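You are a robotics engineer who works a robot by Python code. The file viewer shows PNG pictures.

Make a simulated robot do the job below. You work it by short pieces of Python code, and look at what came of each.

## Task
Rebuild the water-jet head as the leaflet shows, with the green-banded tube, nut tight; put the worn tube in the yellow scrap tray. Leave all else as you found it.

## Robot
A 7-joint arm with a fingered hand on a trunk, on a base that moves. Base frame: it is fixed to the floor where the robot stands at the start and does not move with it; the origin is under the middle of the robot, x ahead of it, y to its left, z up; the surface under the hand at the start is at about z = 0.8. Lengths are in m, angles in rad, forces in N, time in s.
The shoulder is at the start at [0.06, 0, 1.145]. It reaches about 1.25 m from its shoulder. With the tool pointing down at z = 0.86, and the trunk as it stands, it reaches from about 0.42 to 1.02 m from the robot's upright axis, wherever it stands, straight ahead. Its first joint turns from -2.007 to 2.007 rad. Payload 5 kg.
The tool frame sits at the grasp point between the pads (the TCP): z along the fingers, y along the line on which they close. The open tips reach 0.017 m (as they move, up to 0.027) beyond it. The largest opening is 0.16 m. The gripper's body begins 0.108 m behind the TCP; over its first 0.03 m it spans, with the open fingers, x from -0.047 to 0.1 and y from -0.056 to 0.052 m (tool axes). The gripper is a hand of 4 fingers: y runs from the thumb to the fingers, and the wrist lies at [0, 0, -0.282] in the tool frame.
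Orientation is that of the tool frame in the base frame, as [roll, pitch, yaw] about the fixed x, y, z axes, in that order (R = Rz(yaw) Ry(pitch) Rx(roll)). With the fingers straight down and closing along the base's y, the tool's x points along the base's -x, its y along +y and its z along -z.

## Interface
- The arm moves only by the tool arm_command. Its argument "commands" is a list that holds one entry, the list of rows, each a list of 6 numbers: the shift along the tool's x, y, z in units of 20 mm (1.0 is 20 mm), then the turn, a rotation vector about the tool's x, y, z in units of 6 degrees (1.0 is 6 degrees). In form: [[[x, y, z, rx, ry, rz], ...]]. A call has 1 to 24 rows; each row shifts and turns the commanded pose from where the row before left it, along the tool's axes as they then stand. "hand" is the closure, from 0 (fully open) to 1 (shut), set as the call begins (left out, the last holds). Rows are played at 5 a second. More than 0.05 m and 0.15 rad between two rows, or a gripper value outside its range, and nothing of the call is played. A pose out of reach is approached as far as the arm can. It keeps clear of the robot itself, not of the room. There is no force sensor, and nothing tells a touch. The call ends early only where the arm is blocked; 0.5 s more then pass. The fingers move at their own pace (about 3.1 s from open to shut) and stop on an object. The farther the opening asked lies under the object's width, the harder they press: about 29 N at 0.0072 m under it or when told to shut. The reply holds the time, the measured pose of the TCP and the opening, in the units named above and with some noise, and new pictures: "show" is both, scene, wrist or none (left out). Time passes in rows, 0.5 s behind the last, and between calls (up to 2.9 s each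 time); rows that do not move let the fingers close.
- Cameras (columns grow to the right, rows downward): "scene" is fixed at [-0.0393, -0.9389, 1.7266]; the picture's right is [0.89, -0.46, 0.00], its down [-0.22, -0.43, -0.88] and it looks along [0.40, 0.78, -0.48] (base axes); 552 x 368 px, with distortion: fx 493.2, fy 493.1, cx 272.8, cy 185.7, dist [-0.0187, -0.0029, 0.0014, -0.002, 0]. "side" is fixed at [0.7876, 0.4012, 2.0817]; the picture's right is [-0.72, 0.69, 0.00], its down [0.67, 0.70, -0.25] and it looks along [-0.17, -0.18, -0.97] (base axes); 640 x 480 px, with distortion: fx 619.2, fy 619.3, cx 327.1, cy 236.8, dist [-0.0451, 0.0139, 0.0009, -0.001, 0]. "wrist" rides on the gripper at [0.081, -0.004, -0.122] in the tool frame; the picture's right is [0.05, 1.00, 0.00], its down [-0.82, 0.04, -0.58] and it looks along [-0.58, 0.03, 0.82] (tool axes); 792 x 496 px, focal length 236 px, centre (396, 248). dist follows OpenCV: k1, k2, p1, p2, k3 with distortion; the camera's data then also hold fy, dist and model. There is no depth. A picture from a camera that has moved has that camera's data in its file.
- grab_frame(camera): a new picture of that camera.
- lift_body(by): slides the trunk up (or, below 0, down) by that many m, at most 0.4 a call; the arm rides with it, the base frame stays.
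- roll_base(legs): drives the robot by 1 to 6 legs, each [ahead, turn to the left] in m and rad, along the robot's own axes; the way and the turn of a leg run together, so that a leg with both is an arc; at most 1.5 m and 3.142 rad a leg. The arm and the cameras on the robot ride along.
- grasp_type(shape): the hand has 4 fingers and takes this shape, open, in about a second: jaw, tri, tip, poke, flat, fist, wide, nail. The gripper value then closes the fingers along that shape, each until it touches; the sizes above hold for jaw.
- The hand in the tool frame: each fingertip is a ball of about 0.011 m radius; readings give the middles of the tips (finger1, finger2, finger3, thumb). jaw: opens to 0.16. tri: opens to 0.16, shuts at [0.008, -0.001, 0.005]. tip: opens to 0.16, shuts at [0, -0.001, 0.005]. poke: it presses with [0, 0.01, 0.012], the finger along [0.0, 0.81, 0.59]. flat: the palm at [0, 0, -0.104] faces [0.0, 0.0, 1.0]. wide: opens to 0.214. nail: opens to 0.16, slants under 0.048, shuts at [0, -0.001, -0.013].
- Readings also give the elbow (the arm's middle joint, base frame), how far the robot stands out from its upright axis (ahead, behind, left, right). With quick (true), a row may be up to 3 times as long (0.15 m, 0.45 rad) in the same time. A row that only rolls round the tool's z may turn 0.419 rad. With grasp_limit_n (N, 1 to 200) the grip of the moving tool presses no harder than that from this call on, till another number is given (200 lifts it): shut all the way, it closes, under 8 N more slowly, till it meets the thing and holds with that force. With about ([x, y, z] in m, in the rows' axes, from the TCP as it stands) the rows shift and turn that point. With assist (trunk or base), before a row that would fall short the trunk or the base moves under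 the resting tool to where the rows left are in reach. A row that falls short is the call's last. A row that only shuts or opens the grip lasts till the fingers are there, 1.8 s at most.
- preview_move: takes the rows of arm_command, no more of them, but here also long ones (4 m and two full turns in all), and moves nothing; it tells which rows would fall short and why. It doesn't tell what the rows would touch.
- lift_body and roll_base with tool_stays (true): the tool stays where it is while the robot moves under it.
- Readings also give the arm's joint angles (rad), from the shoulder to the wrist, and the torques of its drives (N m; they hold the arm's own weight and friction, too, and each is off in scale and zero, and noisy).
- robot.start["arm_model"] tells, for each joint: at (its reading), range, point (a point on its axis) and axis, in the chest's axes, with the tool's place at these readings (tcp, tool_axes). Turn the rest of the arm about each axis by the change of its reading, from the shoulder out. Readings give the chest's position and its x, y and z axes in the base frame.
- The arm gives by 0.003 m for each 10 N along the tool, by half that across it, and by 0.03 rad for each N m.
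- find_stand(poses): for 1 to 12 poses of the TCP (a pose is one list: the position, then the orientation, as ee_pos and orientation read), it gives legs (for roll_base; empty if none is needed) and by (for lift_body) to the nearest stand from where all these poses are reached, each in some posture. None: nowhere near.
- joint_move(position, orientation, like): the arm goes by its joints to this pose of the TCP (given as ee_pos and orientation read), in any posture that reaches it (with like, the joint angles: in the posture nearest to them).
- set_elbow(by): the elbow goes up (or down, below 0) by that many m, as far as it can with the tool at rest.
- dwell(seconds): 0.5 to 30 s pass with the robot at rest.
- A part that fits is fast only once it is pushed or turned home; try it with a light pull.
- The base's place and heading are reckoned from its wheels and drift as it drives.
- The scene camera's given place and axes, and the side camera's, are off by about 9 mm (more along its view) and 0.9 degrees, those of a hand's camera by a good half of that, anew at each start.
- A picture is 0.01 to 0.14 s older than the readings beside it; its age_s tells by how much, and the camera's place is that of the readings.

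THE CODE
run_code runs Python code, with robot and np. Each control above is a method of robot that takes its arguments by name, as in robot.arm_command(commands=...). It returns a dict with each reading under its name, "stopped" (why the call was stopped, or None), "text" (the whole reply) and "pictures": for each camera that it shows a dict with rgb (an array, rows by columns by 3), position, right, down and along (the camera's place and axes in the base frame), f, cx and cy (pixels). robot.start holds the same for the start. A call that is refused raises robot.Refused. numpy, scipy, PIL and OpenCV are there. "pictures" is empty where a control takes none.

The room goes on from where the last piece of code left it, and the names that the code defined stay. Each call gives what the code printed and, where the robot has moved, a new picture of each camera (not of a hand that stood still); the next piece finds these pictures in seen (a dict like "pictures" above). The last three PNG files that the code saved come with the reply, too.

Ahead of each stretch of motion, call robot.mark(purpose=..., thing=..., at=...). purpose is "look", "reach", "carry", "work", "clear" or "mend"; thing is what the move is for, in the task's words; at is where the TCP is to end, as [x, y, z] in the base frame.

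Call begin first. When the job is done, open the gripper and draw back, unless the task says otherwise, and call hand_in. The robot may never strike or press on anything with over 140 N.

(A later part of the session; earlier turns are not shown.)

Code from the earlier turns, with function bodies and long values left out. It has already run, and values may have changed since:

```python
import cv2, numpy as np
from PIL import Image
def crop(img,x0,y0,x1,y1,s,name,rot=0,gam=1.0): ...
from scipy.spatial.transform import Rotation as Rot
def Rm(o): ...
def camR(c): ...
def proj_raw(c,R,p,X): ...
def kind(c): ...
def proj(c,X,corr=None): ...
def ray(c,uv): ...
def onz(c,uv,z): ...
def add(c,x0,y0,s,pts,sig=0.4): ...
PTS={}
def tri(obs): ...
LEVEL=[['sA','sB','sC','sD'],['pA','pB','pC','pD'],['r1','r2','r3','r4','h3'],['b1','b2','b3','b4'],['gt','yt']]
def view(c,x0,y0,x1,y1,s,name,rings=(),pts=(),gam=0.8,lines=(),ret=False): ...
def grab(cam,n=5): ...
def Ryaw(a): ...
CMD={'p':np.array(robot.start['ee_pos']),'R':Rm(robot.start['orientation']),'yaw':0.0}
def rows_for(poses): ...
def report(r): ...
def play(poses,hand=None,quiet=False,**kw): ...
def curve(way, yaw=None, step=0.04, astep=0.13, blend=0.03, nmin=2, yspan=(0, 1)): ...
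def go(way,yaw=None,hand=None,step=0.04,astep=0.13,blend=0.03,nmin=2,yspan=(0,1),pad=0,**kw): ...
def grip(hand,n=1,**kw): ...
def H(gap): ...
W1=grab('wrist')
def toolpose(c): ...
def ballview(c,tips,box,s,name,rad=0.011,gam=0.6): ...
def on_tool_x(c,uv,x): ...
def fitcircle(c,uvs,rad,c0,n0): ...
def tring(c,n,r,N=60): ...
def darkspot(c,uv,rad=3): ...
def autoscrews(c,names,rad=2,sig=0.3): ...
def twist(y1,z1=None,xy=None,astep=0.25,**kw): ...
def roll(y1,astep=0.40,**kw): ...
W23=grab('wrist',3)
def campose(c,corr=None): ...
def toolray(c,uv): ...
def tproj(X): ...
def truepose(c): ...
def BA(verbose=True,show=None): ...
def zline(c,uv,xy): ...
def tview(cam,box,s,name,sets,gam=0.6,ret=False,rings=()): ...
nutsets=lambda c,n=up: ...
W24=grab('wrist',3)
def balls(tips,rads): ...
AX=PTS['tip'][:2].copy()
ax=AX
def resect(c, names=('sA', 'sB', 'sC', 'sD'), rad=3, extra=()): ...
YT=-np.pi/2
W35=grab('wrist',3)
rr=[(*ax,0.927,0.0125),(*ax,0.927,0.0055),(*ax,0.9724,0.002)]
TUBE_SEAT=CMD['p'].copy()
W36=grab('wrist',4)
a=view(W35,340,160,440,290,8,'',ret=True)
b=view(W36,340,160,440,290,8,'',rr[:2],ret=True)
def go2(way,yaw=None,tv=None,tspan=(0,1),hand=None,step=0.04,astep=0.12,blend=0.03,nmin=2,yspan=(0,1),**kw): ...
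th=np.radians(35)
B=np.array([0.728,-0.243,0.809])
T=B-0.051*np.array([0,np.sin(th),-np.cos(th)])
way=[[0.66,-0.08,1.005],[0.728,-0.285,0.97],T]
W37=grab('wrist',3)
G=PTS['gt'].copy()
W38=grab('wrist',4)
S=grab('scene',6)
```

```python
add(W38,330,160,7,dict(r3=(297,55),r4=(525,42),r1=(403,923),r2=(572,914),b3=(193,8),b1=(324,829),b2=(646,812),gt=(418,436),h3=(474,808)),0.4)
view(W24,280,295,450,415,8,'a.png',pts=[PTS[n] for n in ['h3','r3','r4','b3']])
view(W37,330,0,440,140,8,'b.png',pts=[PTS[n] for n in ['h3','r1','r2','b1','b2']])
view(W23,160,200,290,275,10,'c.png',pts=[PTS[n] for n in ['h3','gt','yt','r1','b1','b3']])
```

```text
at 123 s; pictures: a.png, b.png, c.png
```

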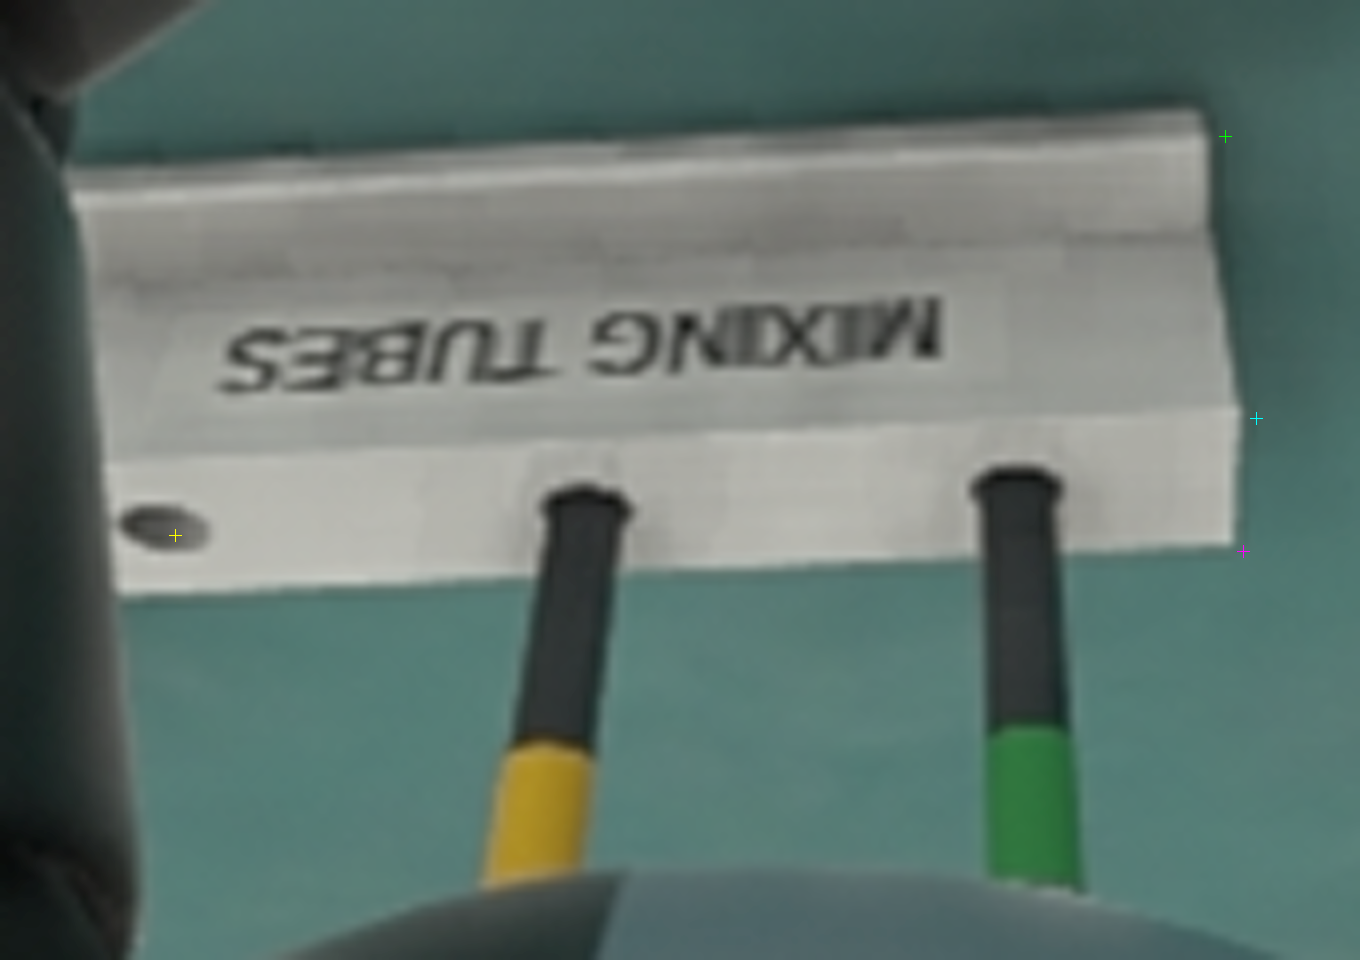

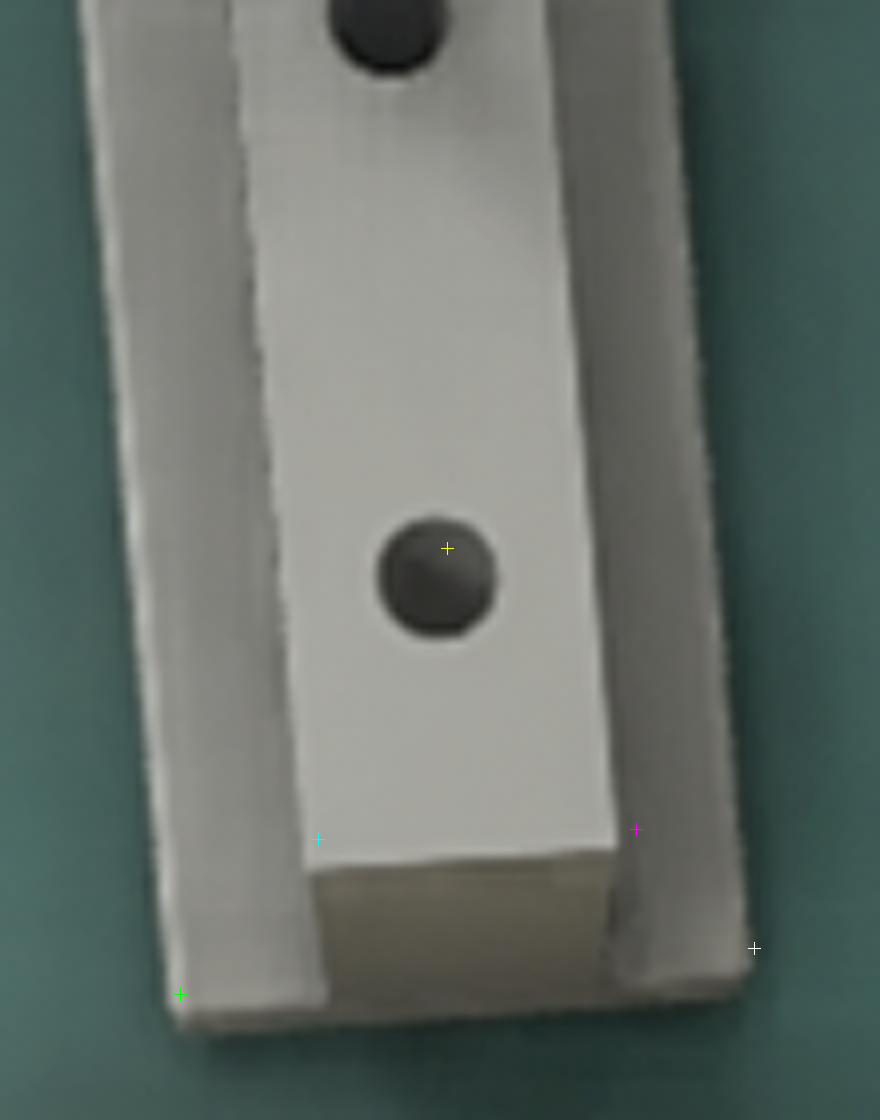

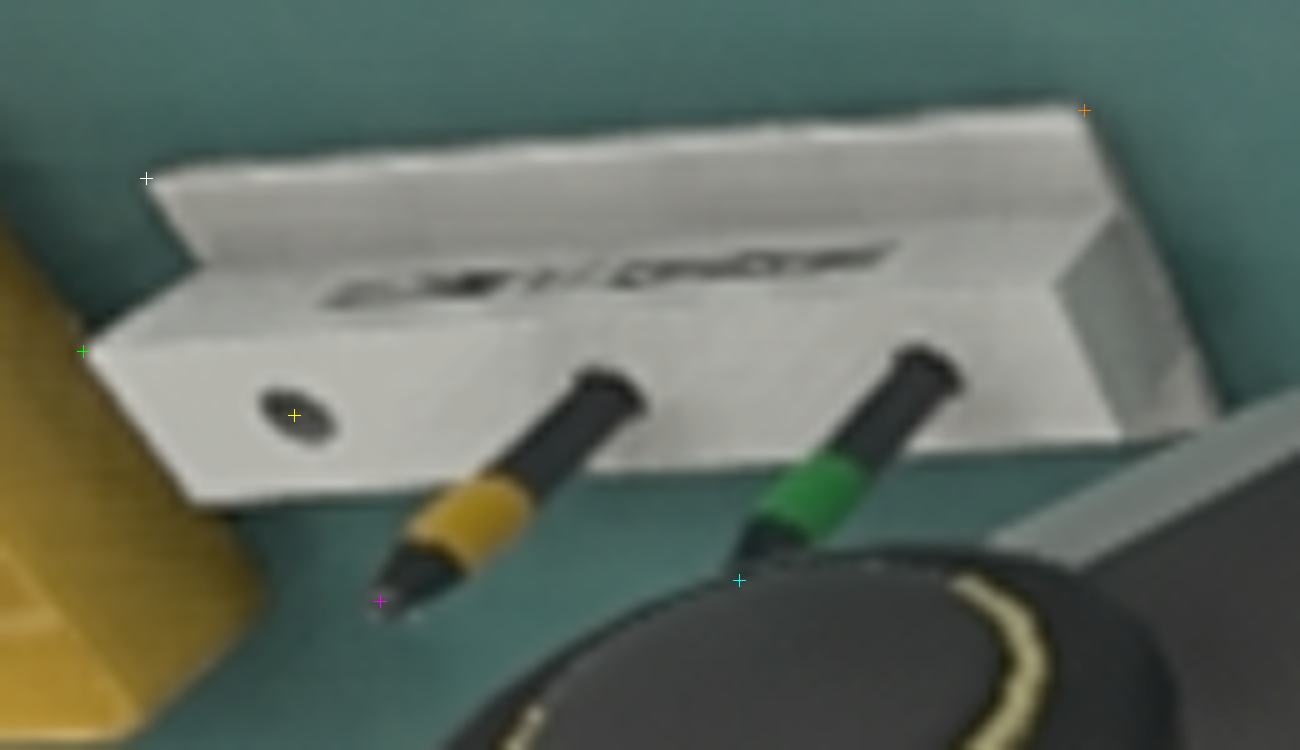

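```python
add(W24,280,295,8,dict(h3=(164,528),r3=(1240,406),r4=(1234,545),b3=(1206,133),h1=(1017,488)),0.4)
add(W37,330,0,8,dict(h3=(437,577),r1=(307,872),r2=(616,847),b1=(173,1014),b2=(751,970)),0.4)
add(W23,160,200,10,dict(h3=(297,416),r1=(86,350),r2=(195,503),r3=(1055,287),r4=(1122,438),b1=(149,177),b3=(1080,109),yt=(386,605)),0.4)
add(W38,330,160,7,dict(h1=(426,242)),0.4)
LEVEL[2].append('h1')
BA(show=['tip','gt','h1','h3','r1','r3','b3'])
p,R=truepose(W38); print('TCP',p,'cmd',CMD['p'],'gt in tool',R.T@(PTS['gt']-p),'h1',R.T@(PTS['h1']-p))
```

```text
cost 55.68125980514248 511
{'wrist': array([-0.0052,  0.0043,  0.0054,  0.0048,  0.0007, -0.0033]), 'scene': array([ 0.0008, -0.0061, -0.0006, -0.0003,  0.0009, -0.0118]), 'side': array([-0.0052,  0.0076, -0.0069,  0.    , -0.0041,  0.0144])}
d6 rms [0.2  0.28 0.34 1.58 1.42 0.7 ]
tip [0.5841 0.1532 0.9726] [0.3 0.2 0.8] rms px 0.25
gt [ 0.7096 -0.0526  0.8808] [0.5 0.7 0.9] rms px 0.25
h1 [ 0.7097 -0.0528  0.8288] [0.6 0.6 0.8] rms px 0.0
h3 [ 0.7214 -0.1519  0.8288] [0.7 0.7 0.8] rms px 0.17
r1 [ 0.7107 -0.1786  0.8287] [0.7 0.7 0.8] rms px 0.18
r3 [ 0.6931 -0.0294  0.8287] [0.5 0.5 0.8] rms px 0.2
b3 [ 0.6769 -0.0317  0.8038] [0.5 0.5 0.8] rms px 0.27
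TCP [ 0.7086593  -0.05025934  0.90803972] cmd [ 0.70821728 -0.05214744  0.905     ] gt in tool [-0.00232864  0.00113486  0.02723557] h1 [-0.00259453  0.00158595  0.07925729]
at 123 s; pictures: none, as the robot has not moved
```

```python
r=go([[0.7091,-0.0538,0.856]],step=0.015)
W39=grab('wrist',4)
view(W39,340,160,440,290,8,'a.png',pts=[PTS[n] for n in ['gt','h1','r3','r4']])
```

```text
t 124.2 stop None pos [ 0.7095 -0.0541  0.8564] err mm [ 0.4 -0.3  0.4] rot err [ 0.002   0.0036 -0.0008] gap 0.0345
   tips [[0.0304, 0.1233, -0.0128], [-0.0001, 0.0277, 0.0057], [-0.0309, 0.1245, -0.0145], [0.0015, -0.0296, 0.0039]]
   q [0.293, 0.728, 0.278, 1.838, -0.316, 0.621, 0.176] tau [0.07, -40.78, 5.59, -11.34, 0.08, -0.4, 0.01]
at 124 s; pictures: scene, wrist, side, a.png
```

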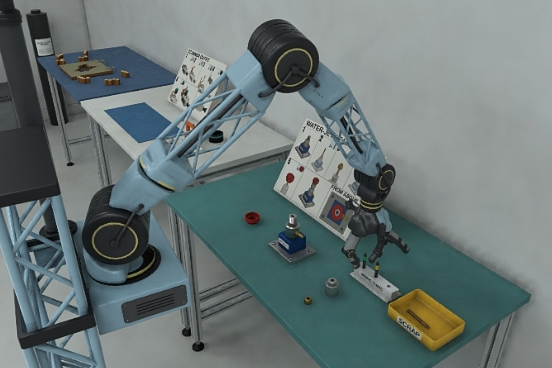

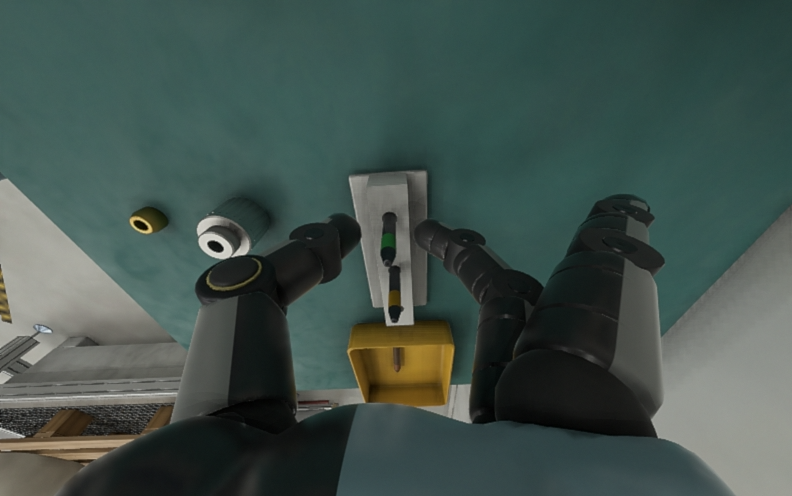

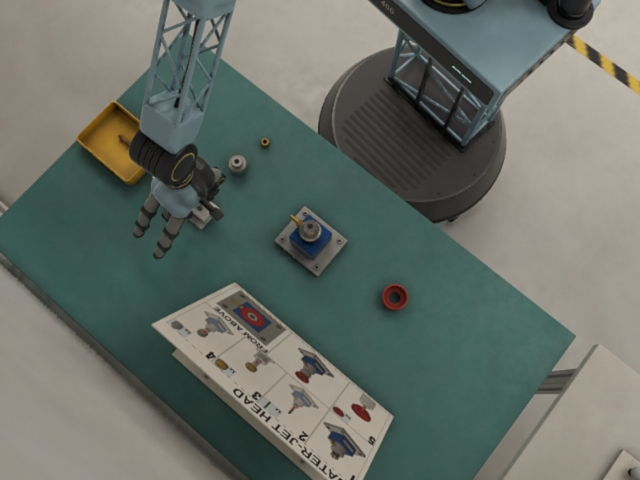

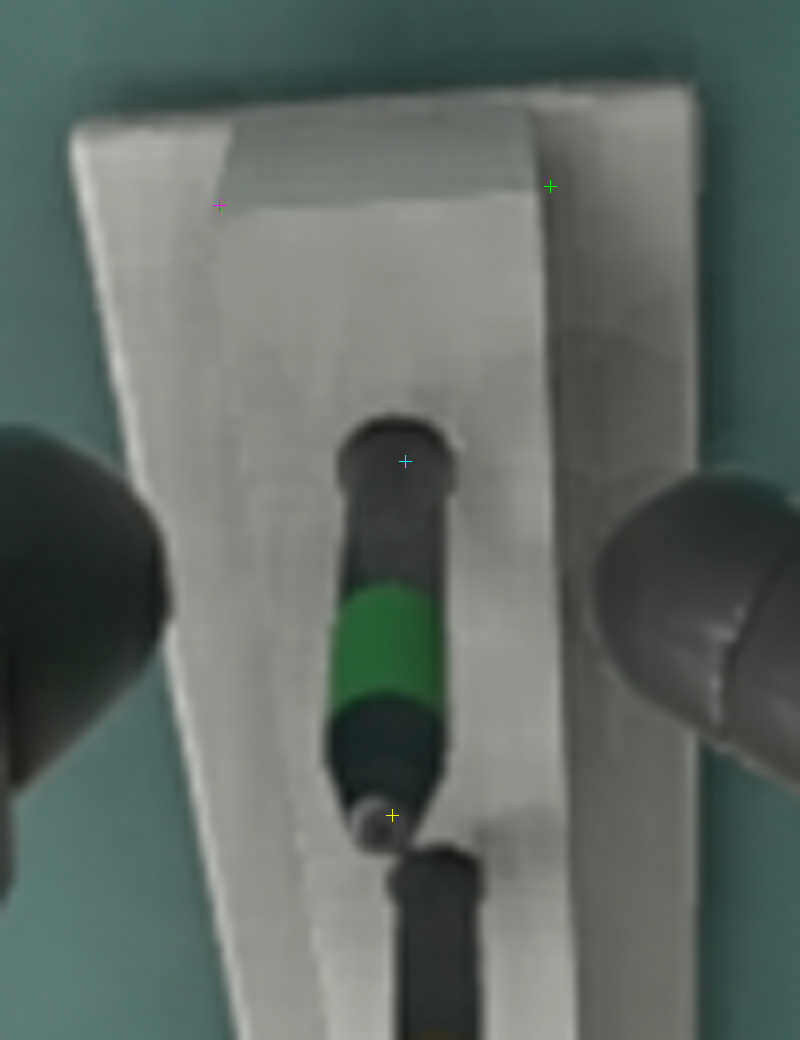

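```python
r=play([(CMD['p']+[0.0008,0.0011,0],Ryaw(YT))])
r=grip(1.0,1,grasp_limit_n=10)
W40=grab('wrist',3)
a=view(W35,340,160,440,290,8,'',ret=True); b=view(W40,340,160,440,290,8,'',ret=True)
Image.fromarray(np.hstack([a,b])).save('a.png')
```

```text
t 124.7 stop None pos [ 0.7112 -0.0541  0.8559] err mm [ 1.3 -1.4 -0.1] rot err [ 0.002   0.0036 -0.0008] gap 0.0345
   tips [[0.0304, 0.1233, -0.0128], [-0.0001, 0.0277, 0.0057], [-0.0309, 0.1245, -0.0145], [0.0015, -0.0296, 0.0039]]
   q [0.293, 0.73, 0.276, 1.834, -0.316, 0.623, 0.176] tau [0.17, -40.33, 5.67, -11.64, 0.12, -0.17, -0.01]
t 126.4 stop None pos [ 0.7109 -0.0541  0.8556] err mm [ 1.  -1.4 -0.4] rot err [ 0.002   0.0036 -0.0008] gap 0.0062
   tips [[0.0299, 0.1193, -0.0105], [-0.0007, 0.0111, 0.0058], [-0.0301, 0.1201, -0.0113], [0.0, -0.0169, 0.0039]]
   q [0.291, 0.731, 0.276, 1.834, -0.316, 0.623, 0.176] tau [0.44, -40.49, 5.65, -11.82, 0.11, -0.23, -0.01]
at 126 s; pictures: scene, wrist, side, a.png
```

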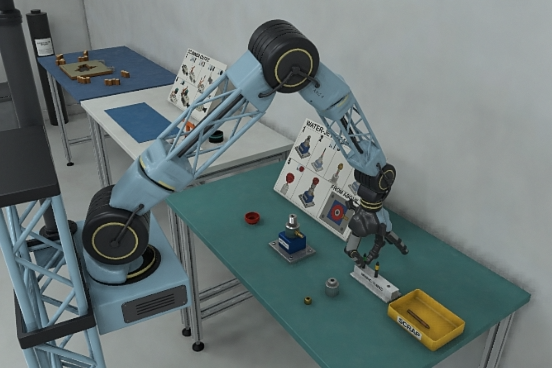

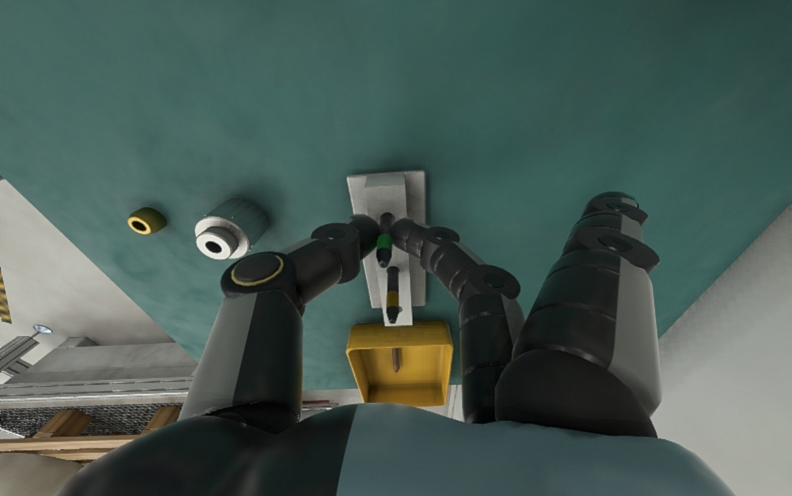

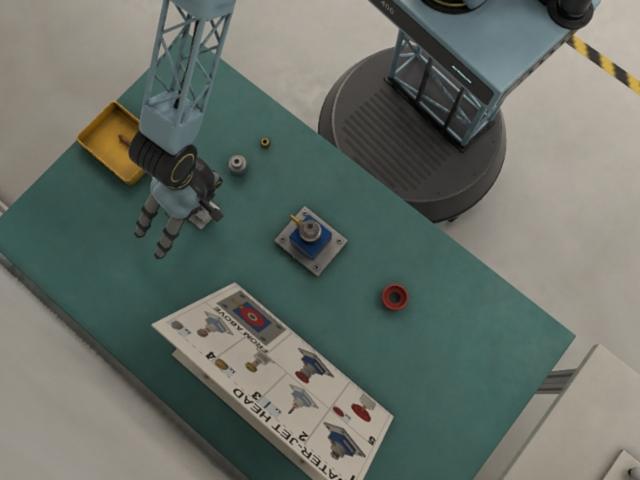

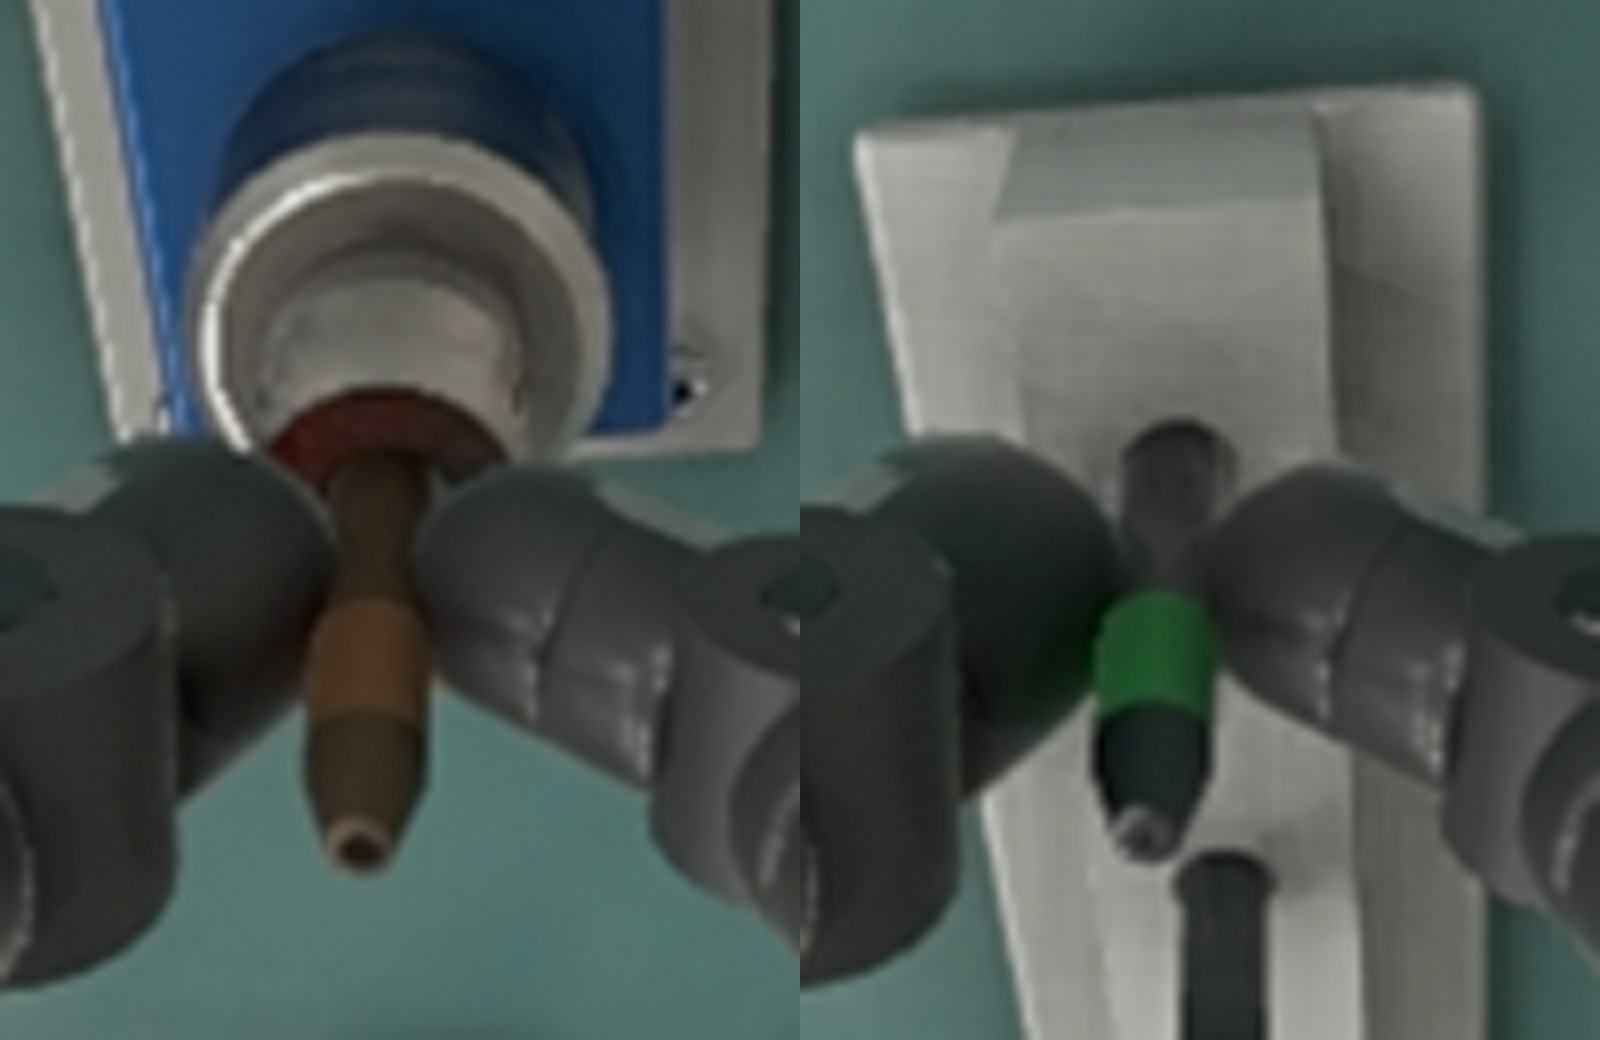

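```python
robot.mark(purpose='carry',thing='green-banded tube',at=[*AX,0.948])
p0=CMD['p'].copy()
r=go([p0+[0,0,0.036]],step=0.01)
W41=grab('wrist',3)
r=go([[p0[0]-0.01,p0[1]+0.015,1.0],[TUBE_SEAT[0],TUBE_SEAT[1],1.02],[TUBE_SEAT[0],TUBE_SEAT[1],0.992]],step=0.035,blend=0.08)
W42=grab('wrist',5); p,R=resect(W42,('sB','sC'))
a=view(W41,340,160,440,290,8,'',ret=True); b=view(W42,340,160,440,290,8,'',rr[:2],ret=True)
Image.fromarray(np.hstack([a,b])).save('a.png')
S=grab('scene',10); view(S,270,175,315,245,16,'b.png',rr[:1])
```

```text
t 128.0 stop None pos [ 0.7093 -0.0535  0.8904] err mm [-0.6 -0.8 -1.6] rot err [ 0.002   0.0036 -0.0008] gap 0.0069
   tips [[0.0299, 0.0962, 0.0036], [-0.0007, 0.0111, 0.0058], [-0.0297, 0.0954, 0.004], [0.0008, -0.0158, 0.0029]]
   q [0.305, 0.677, 0.293, 1.833, -0.293, 0.675, 0.159] tau [0.57, -39.77, 6.19, -12.62, 0.18, -0.17, -0.05]
t 130.9 stop None pos [0.5848 0.1529 0.9935] err mm [1.9 0.4 1.5] rot err [ 0.      0.0036 -0.0008] gap 0.0069
   tips [[0.0303, 0.0949, 0.0043], [-0.0007, 0.0111, 0.0058], [-0.0297, 0.0954, 0.004], [0.0008, -0.0158, 0.0029]]
   q [0.054, 0.38, 0.396, 2.077, -0.216, 0.726, 0.482] tau [0.93, -29.55, 4.95, -13.0, 0.16, -0.29, -0.04]
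resect rms px 0.09 TCP [0.5839 0.1531 0.9938] tilt [-0.003  -0.0037] cmd [0.5829 0.1525 0.992 ]
at 131 s; pictures: scene, wrist, side, a.png, b.png
```

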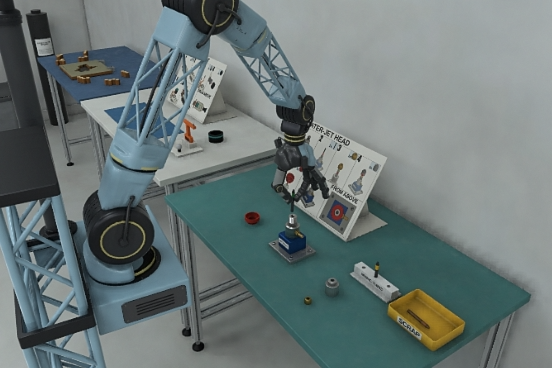

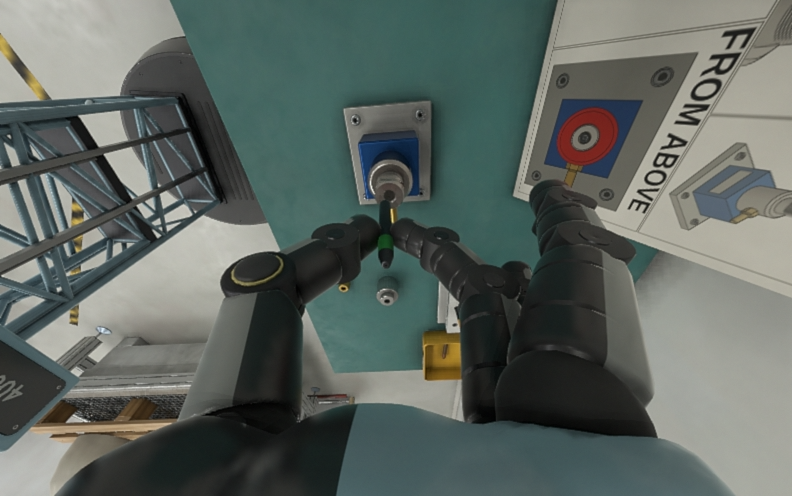

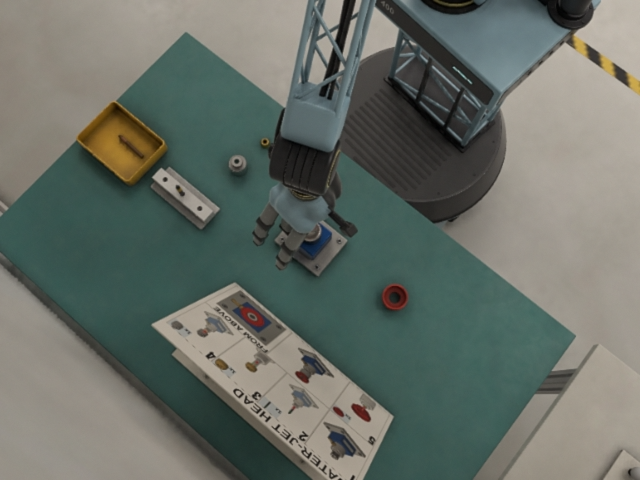

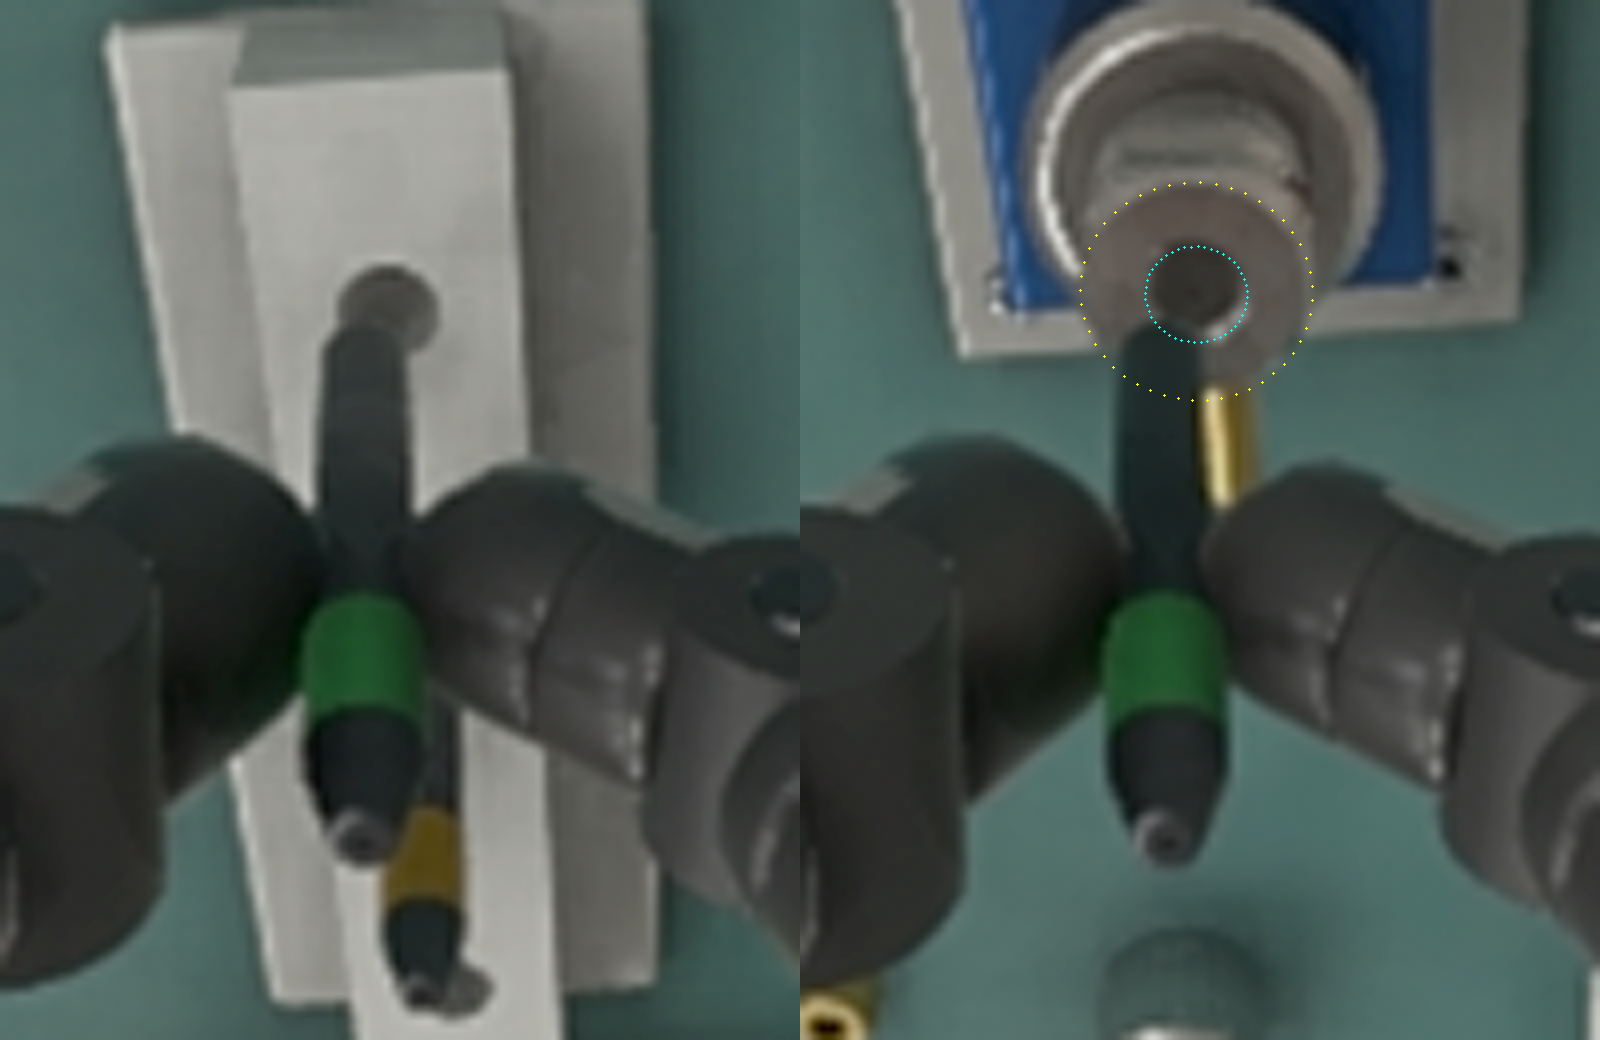

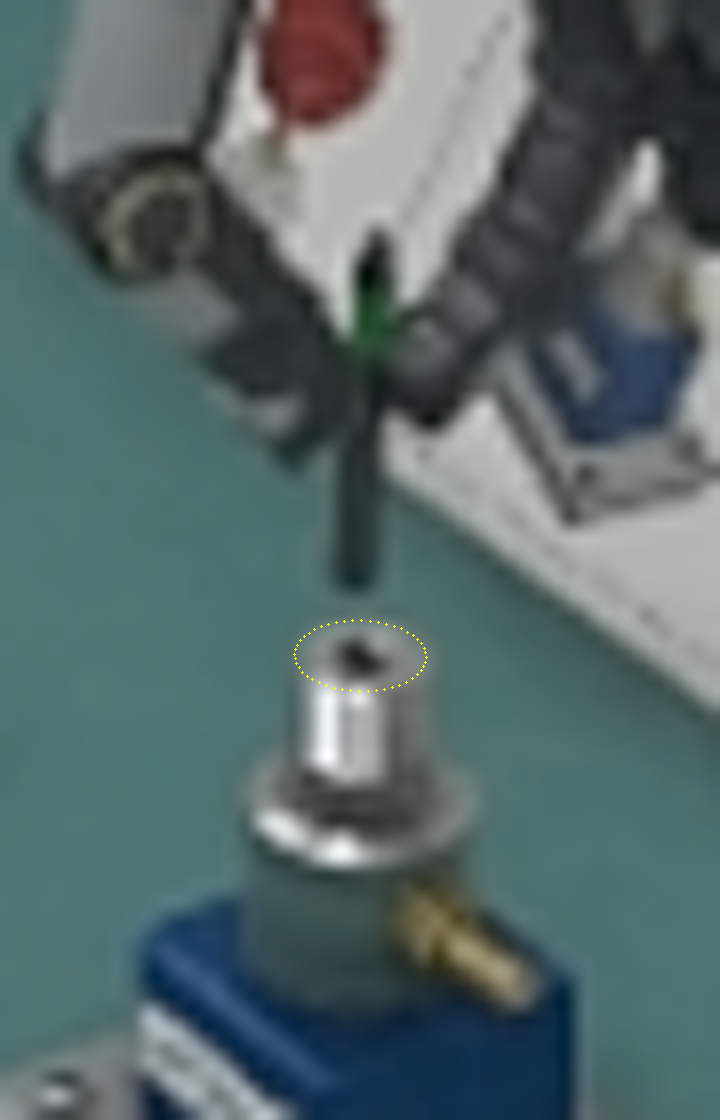

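```python
def on_tool_z(uv,z):
    o,d=toolray(W1,uv); return o+d*(z-o[2])/d[2]
def rowedges(c,v,u0,u1):
    g=c['rgb'].astype(float).mean(2); row=g[v,u0:u1]; d=np.diff(row); out=[]
    for i in (np.argmin(d[:len(d)//2]),len(d)//2+np.argmax(d[len(d)//2:])):
        a=np.abs(d[max(i-1,0):i+2]); k=np.arange(max(i-1,0),max(i-1,0)+len(a)); out.append(u0+1+(a*k).sum()/a.sum())
    return out
for nm,c in dict(W36=W36,W41=W41,W42=W42).items():
    print(nm,[(v,np.round(rowedges(c,v,376,397),2).tolist()) for v in (205,207,209,212,216,220,254,256)])
for nm,tipuv,botuv in [('worn',(386.4,266.0),(387.1,200.1)),('green',(385.5,264.75),(385.0,199.9))]:
    t=on_tool_z(tipuv,-0.0251); b=on_tool_z(botuv,0.051)-[0.0043,0,0]; print(nm,np.round(t*1000,2),np.round(b*1000,2))
p,R=truepose(W42); print('bore in tool',R.T@(np.r_[ax,0.927]-p), proj(W42,np.r_[ax,0.927]))
p,R=truepose(W35); print('W35 bottom in tool',R.T@(np.r_[ax,0.8964]-p))
view(W42,372,180,408,275,14,'a.png',rr[:2],gam=0.5)
```

```text
W36 [(205, [382.02, 392.9]), (207, [381.84, 392.9]), (209, [381.44, 392.98]), (212, [381.35, 393.02]), (216, [381.19, 392.99]), (220, [380.93, 392.92]), (254, [378.48, 394.54]), (256, [378.81, 394.57])]
W41 [(205, [380.23, 390.82]), (207, [380.19, 390.96]), (209, [380.01, 391.18]), (212, [379.49, 391.52]), (216, [379.47, 391.55]), (220, [379.38, 391.62]), (254, [377.69, 393.07]), (256, [377.86, 392.69])]
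W42 [(205, [379.94, 390.23]), (207, [379.8, 390.65]), (209, [379.44, 390.92]), (212, [379.35, 390.81]), (216, [379.35, 391.05]), (220, [379.19, 391.38]), (254, [378.24, 393.68]), (256, [378.37, 393.64])]
worn [ -0.35   0.07 -25.1 ] [ 0.14 -1.4  51.  ]
green [  0.51  -0.44 -25.1 ] [ 0.23 -3.08 51.  ]
bore in tool [0.00042578 0.00048254 0.06677522] [[389.56788611 196.93394457]]
W35 bottom in tool [0.00037773 0.00020474 0.05092964]
at 131 s; pictures: a.png
```

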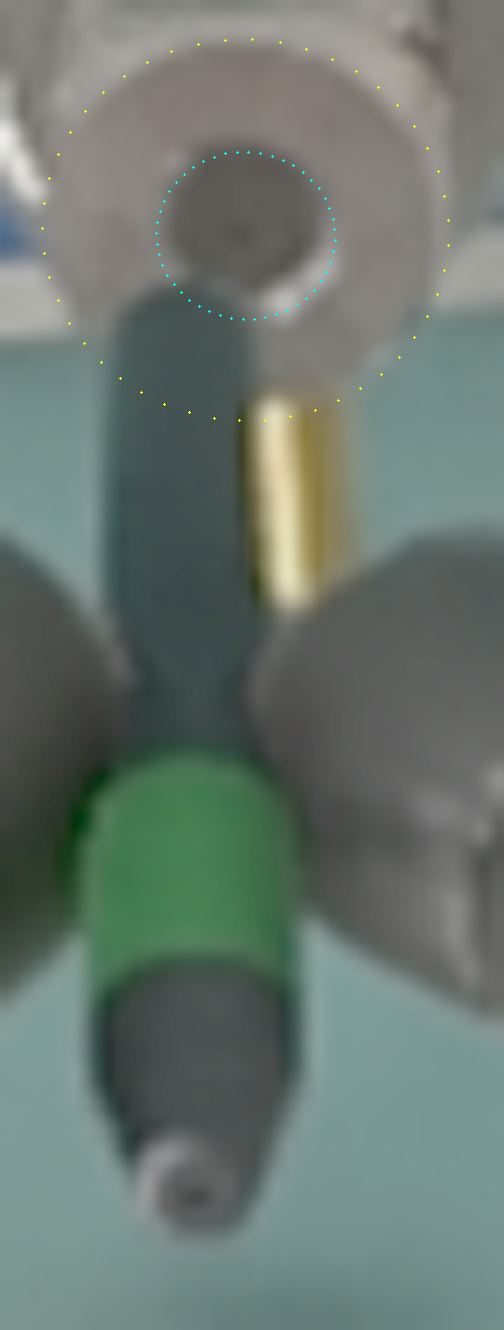

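```python
def moveto(p1,R1,n=3,**kw):
    p0,R0=CMD['p'].copy(),CMD['R'].copy(); w=Rot.from_matrix(R1@R0.T).as_rotvec()
    u=np.linspace(0,1,n+1)[1:]; u=1-(1-u)**1.6
    return play([(p0+(p1-p0)*t,Rot.from_rotvec(w*t).as_matrix()@R0) for t in u],**kw)
def align(c,b,d,target,rot=True):
    # b: point in tool, d: its axis (pointing down) in tool; returns the command that puts b at target, plumb
    p,R=truepose(c); dw=R@(d/np.linalg.norm(d)); w=np.cross(dw,[0,0,-1.]) if rot else np.zeros(3)
    dR=Rot.from_rotvec(w).as_matrix(); pn=np.array(target)-dR@R@b
    print('now at',np.round(p+R@b,4),'off mm',np.round((p+R@b-target)*1000,2),'lean deg',np.round(np.degrees(dw[:2]),2))
    return CMD['p']+(pn-p), dR@CMD['R']
tb=np.array([0.0003,-0.00295,0.051]); tt=np.array([0.0005,-0.0004,-0.0251])
BORE=np.array([0.5843,0.1533,0.926])
p1,R1=align(W42,tb,tb-tt,BORE+[0,0,0.0045]); print(p1)
r=moveto(p1,R1,4)
W43=grab('wrist',5); p,R=resect(W43,('sB','sC'))
align(W43,tb,tb-tt,BORE)
print([(v,np.round(rowedges(W43,v,376,397),2).tolist()) for v in (209,212,216,220,254,256)])
view(W43,366,180,408,275,14,'a.png',[(*BORE,0.012),(*BORE,0.0057)],gam=0.5)
S=grab('scene',10); view(S,275,185,310,240,20,'b.png')
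```

```text
now at [0.5808 0.1532 0.9428] off mm [-3.48 -0.05 12.29] lean deg [-2.09 -0.36]
[0.58452063 0.15224305 0.97979172]
t 132.1 stop None pos [0.5857 0.1518 0.9801] err mm [ 1.2 -0.4  0.3] rot err [-0.0003  0.0049 -0.0029] gap 0.0069
   tips [[0.0303, 0.0949, 0.0043], [-0.0007, 0.0111, 0.0058], [-0.0297, 0.0954, 0.004], [0.0008, -0.0158, 0.0029]]
   q [0.061, 0.389, 0.405, 2.108, -0.257, 0.656, 0.518] tau [0.2, -28.89, 4.11, -13.47, -0.02, -0.26, 0.03]
resect rms px 0.18 TCP [0.5851 0.1521 0.9817] tilt [0.0302 0.002 ] cmd [0.5845 0.1522 0.9798]
now at [0.5837 0.1525 0.9307] off mm [-0.6  -0.81  4.66] lean deg [-0.19 -0.03]
[(209, [379.82, 390.1]), (212, [377.02, 395.12]), (216, [379.33, 392.99]), (220, [379.2, 391.12]), (254, [378.25, 393.67]), (256, [378.36, 393.68])]
at 132 s; pictures: scene, wrist, side, a.png, b.png
```

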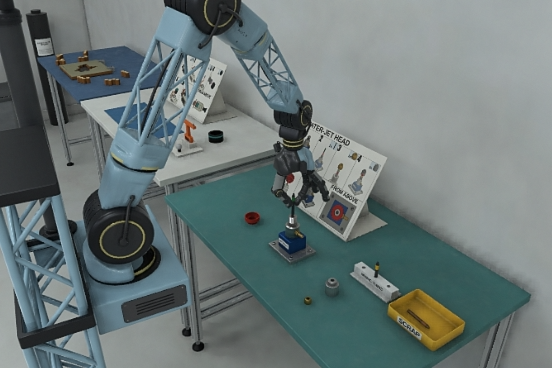

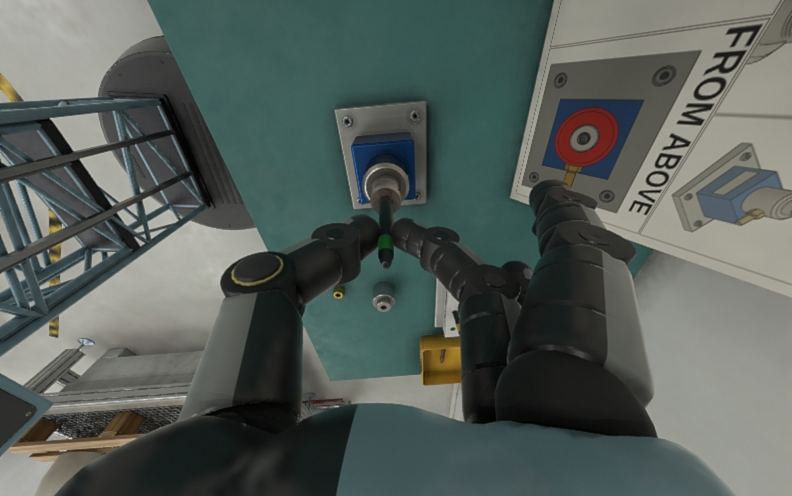

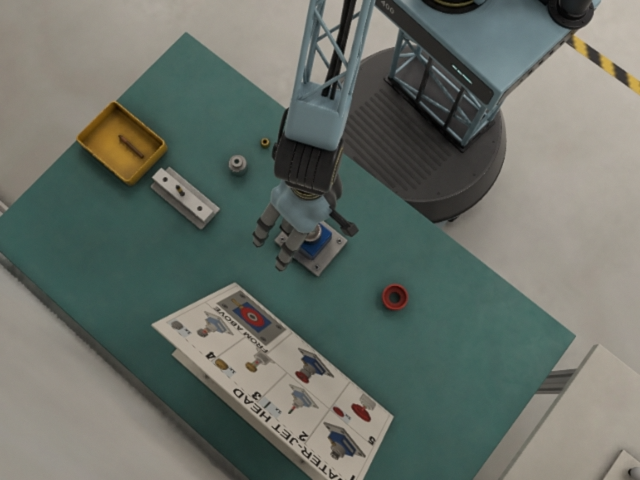

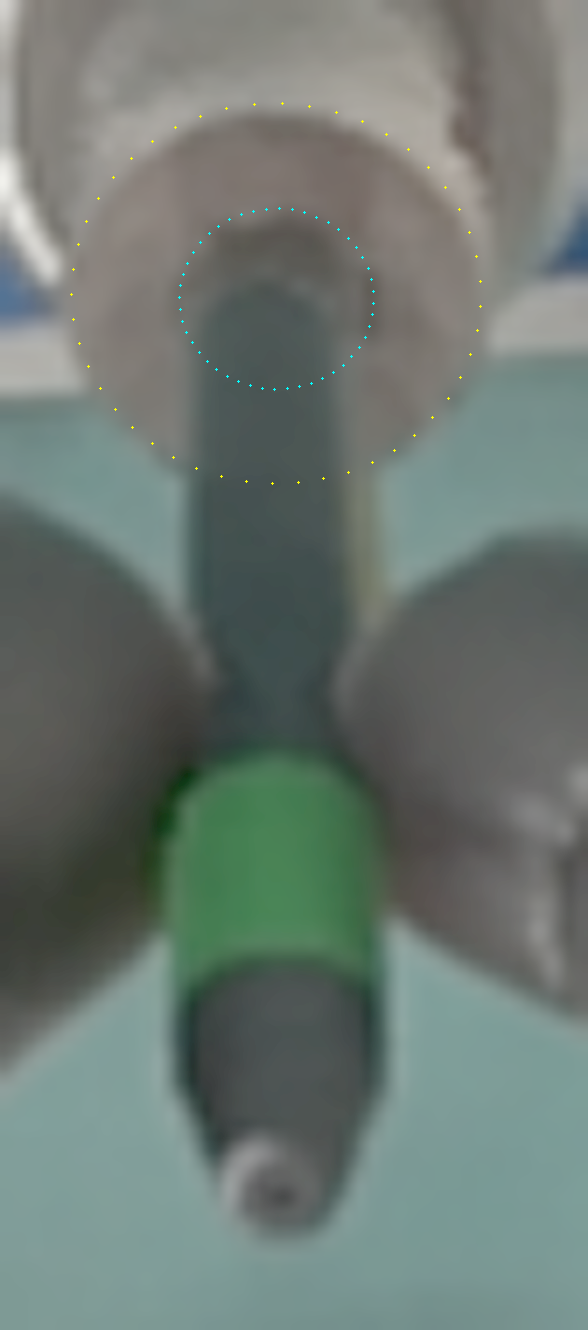

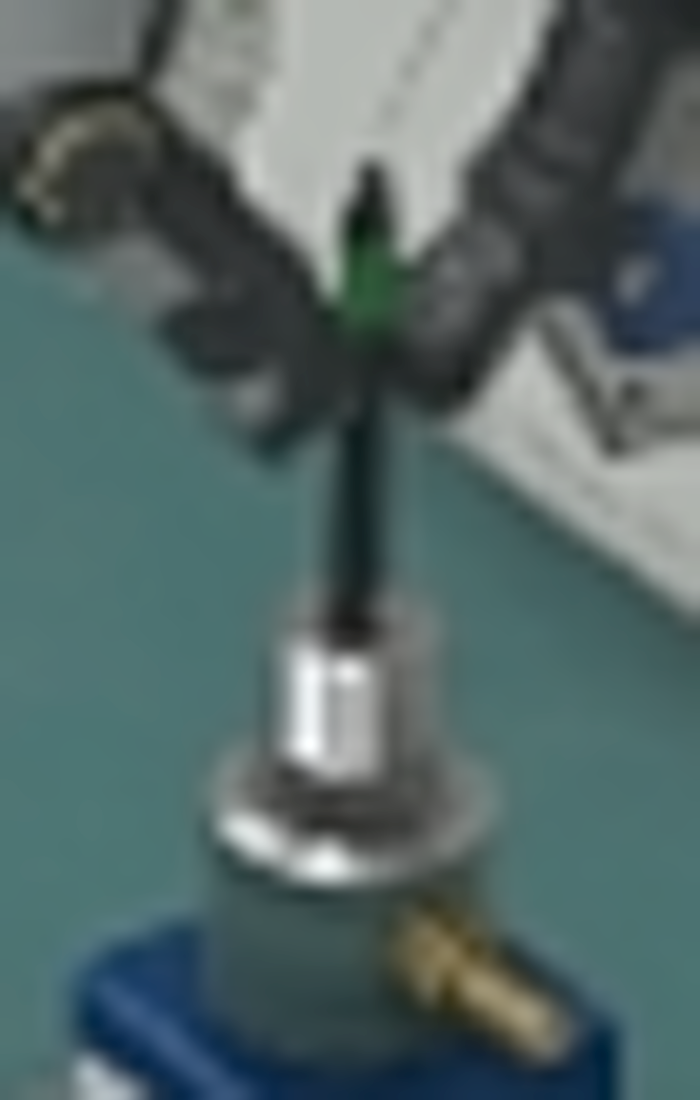

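```python
robot.mark(purpose='work',thing='green-banded tube',at=[*AX,0.948])
p0=CMD['p'].copy(); R0=CMD['R'].copy(); dxy=np.array([0.0006,0.0008,0])
r=play([(p0+dxy+[0,0,-dz],R0) for dz in (0.001,0.003,0.005,0.007,0.010,0.013)])
W44=grab('wrist',4); p,R=resect(W44,('sB','sC'))
align(W44,tb,tb-tt,BORE)
a=view(W43,366,180,408,275,12,'',gam=0.5,ret=True); b=view(W44,366,180,408,275,12,'',gam=0.5,ret=True)
Image.fromarray(np.hstack([a,b])).save('a.png')
```

```text
t 133.7 stop None pos [0.5856 0.1535 0.9665] err mm [ 0.5  0.5 -0.3] rot err [-0.0003  0.0049 -0.0029] gap 0.0069
   tips [[0.0303, 0.0949, 0.0043], [-0.0007, 0.0111, 0.0058], [-0.0297, 0.0954, 0.004], [0.0008, -0.0158, 0.0029]]
   q [0.047, 0.414, 0.393, 2.112, -0.272, 0.632, 0.534] tau [0.44, -31.01, 5.1, -12.53, 0.11, -0.31, -0.04]
resect rms px 0.03 TCP [0.5861 0.1534 0.967 ] tilt [0.0308 0.0013] cmd [0.5851 0.153  0.9668]
now at [0.5847 0.1537 0.9159] off mm [  0.42   0.42 -10.08] lean deg [-0.15 -0.07]
at 134 s; pictures: scene, wrist, side, a.png
```

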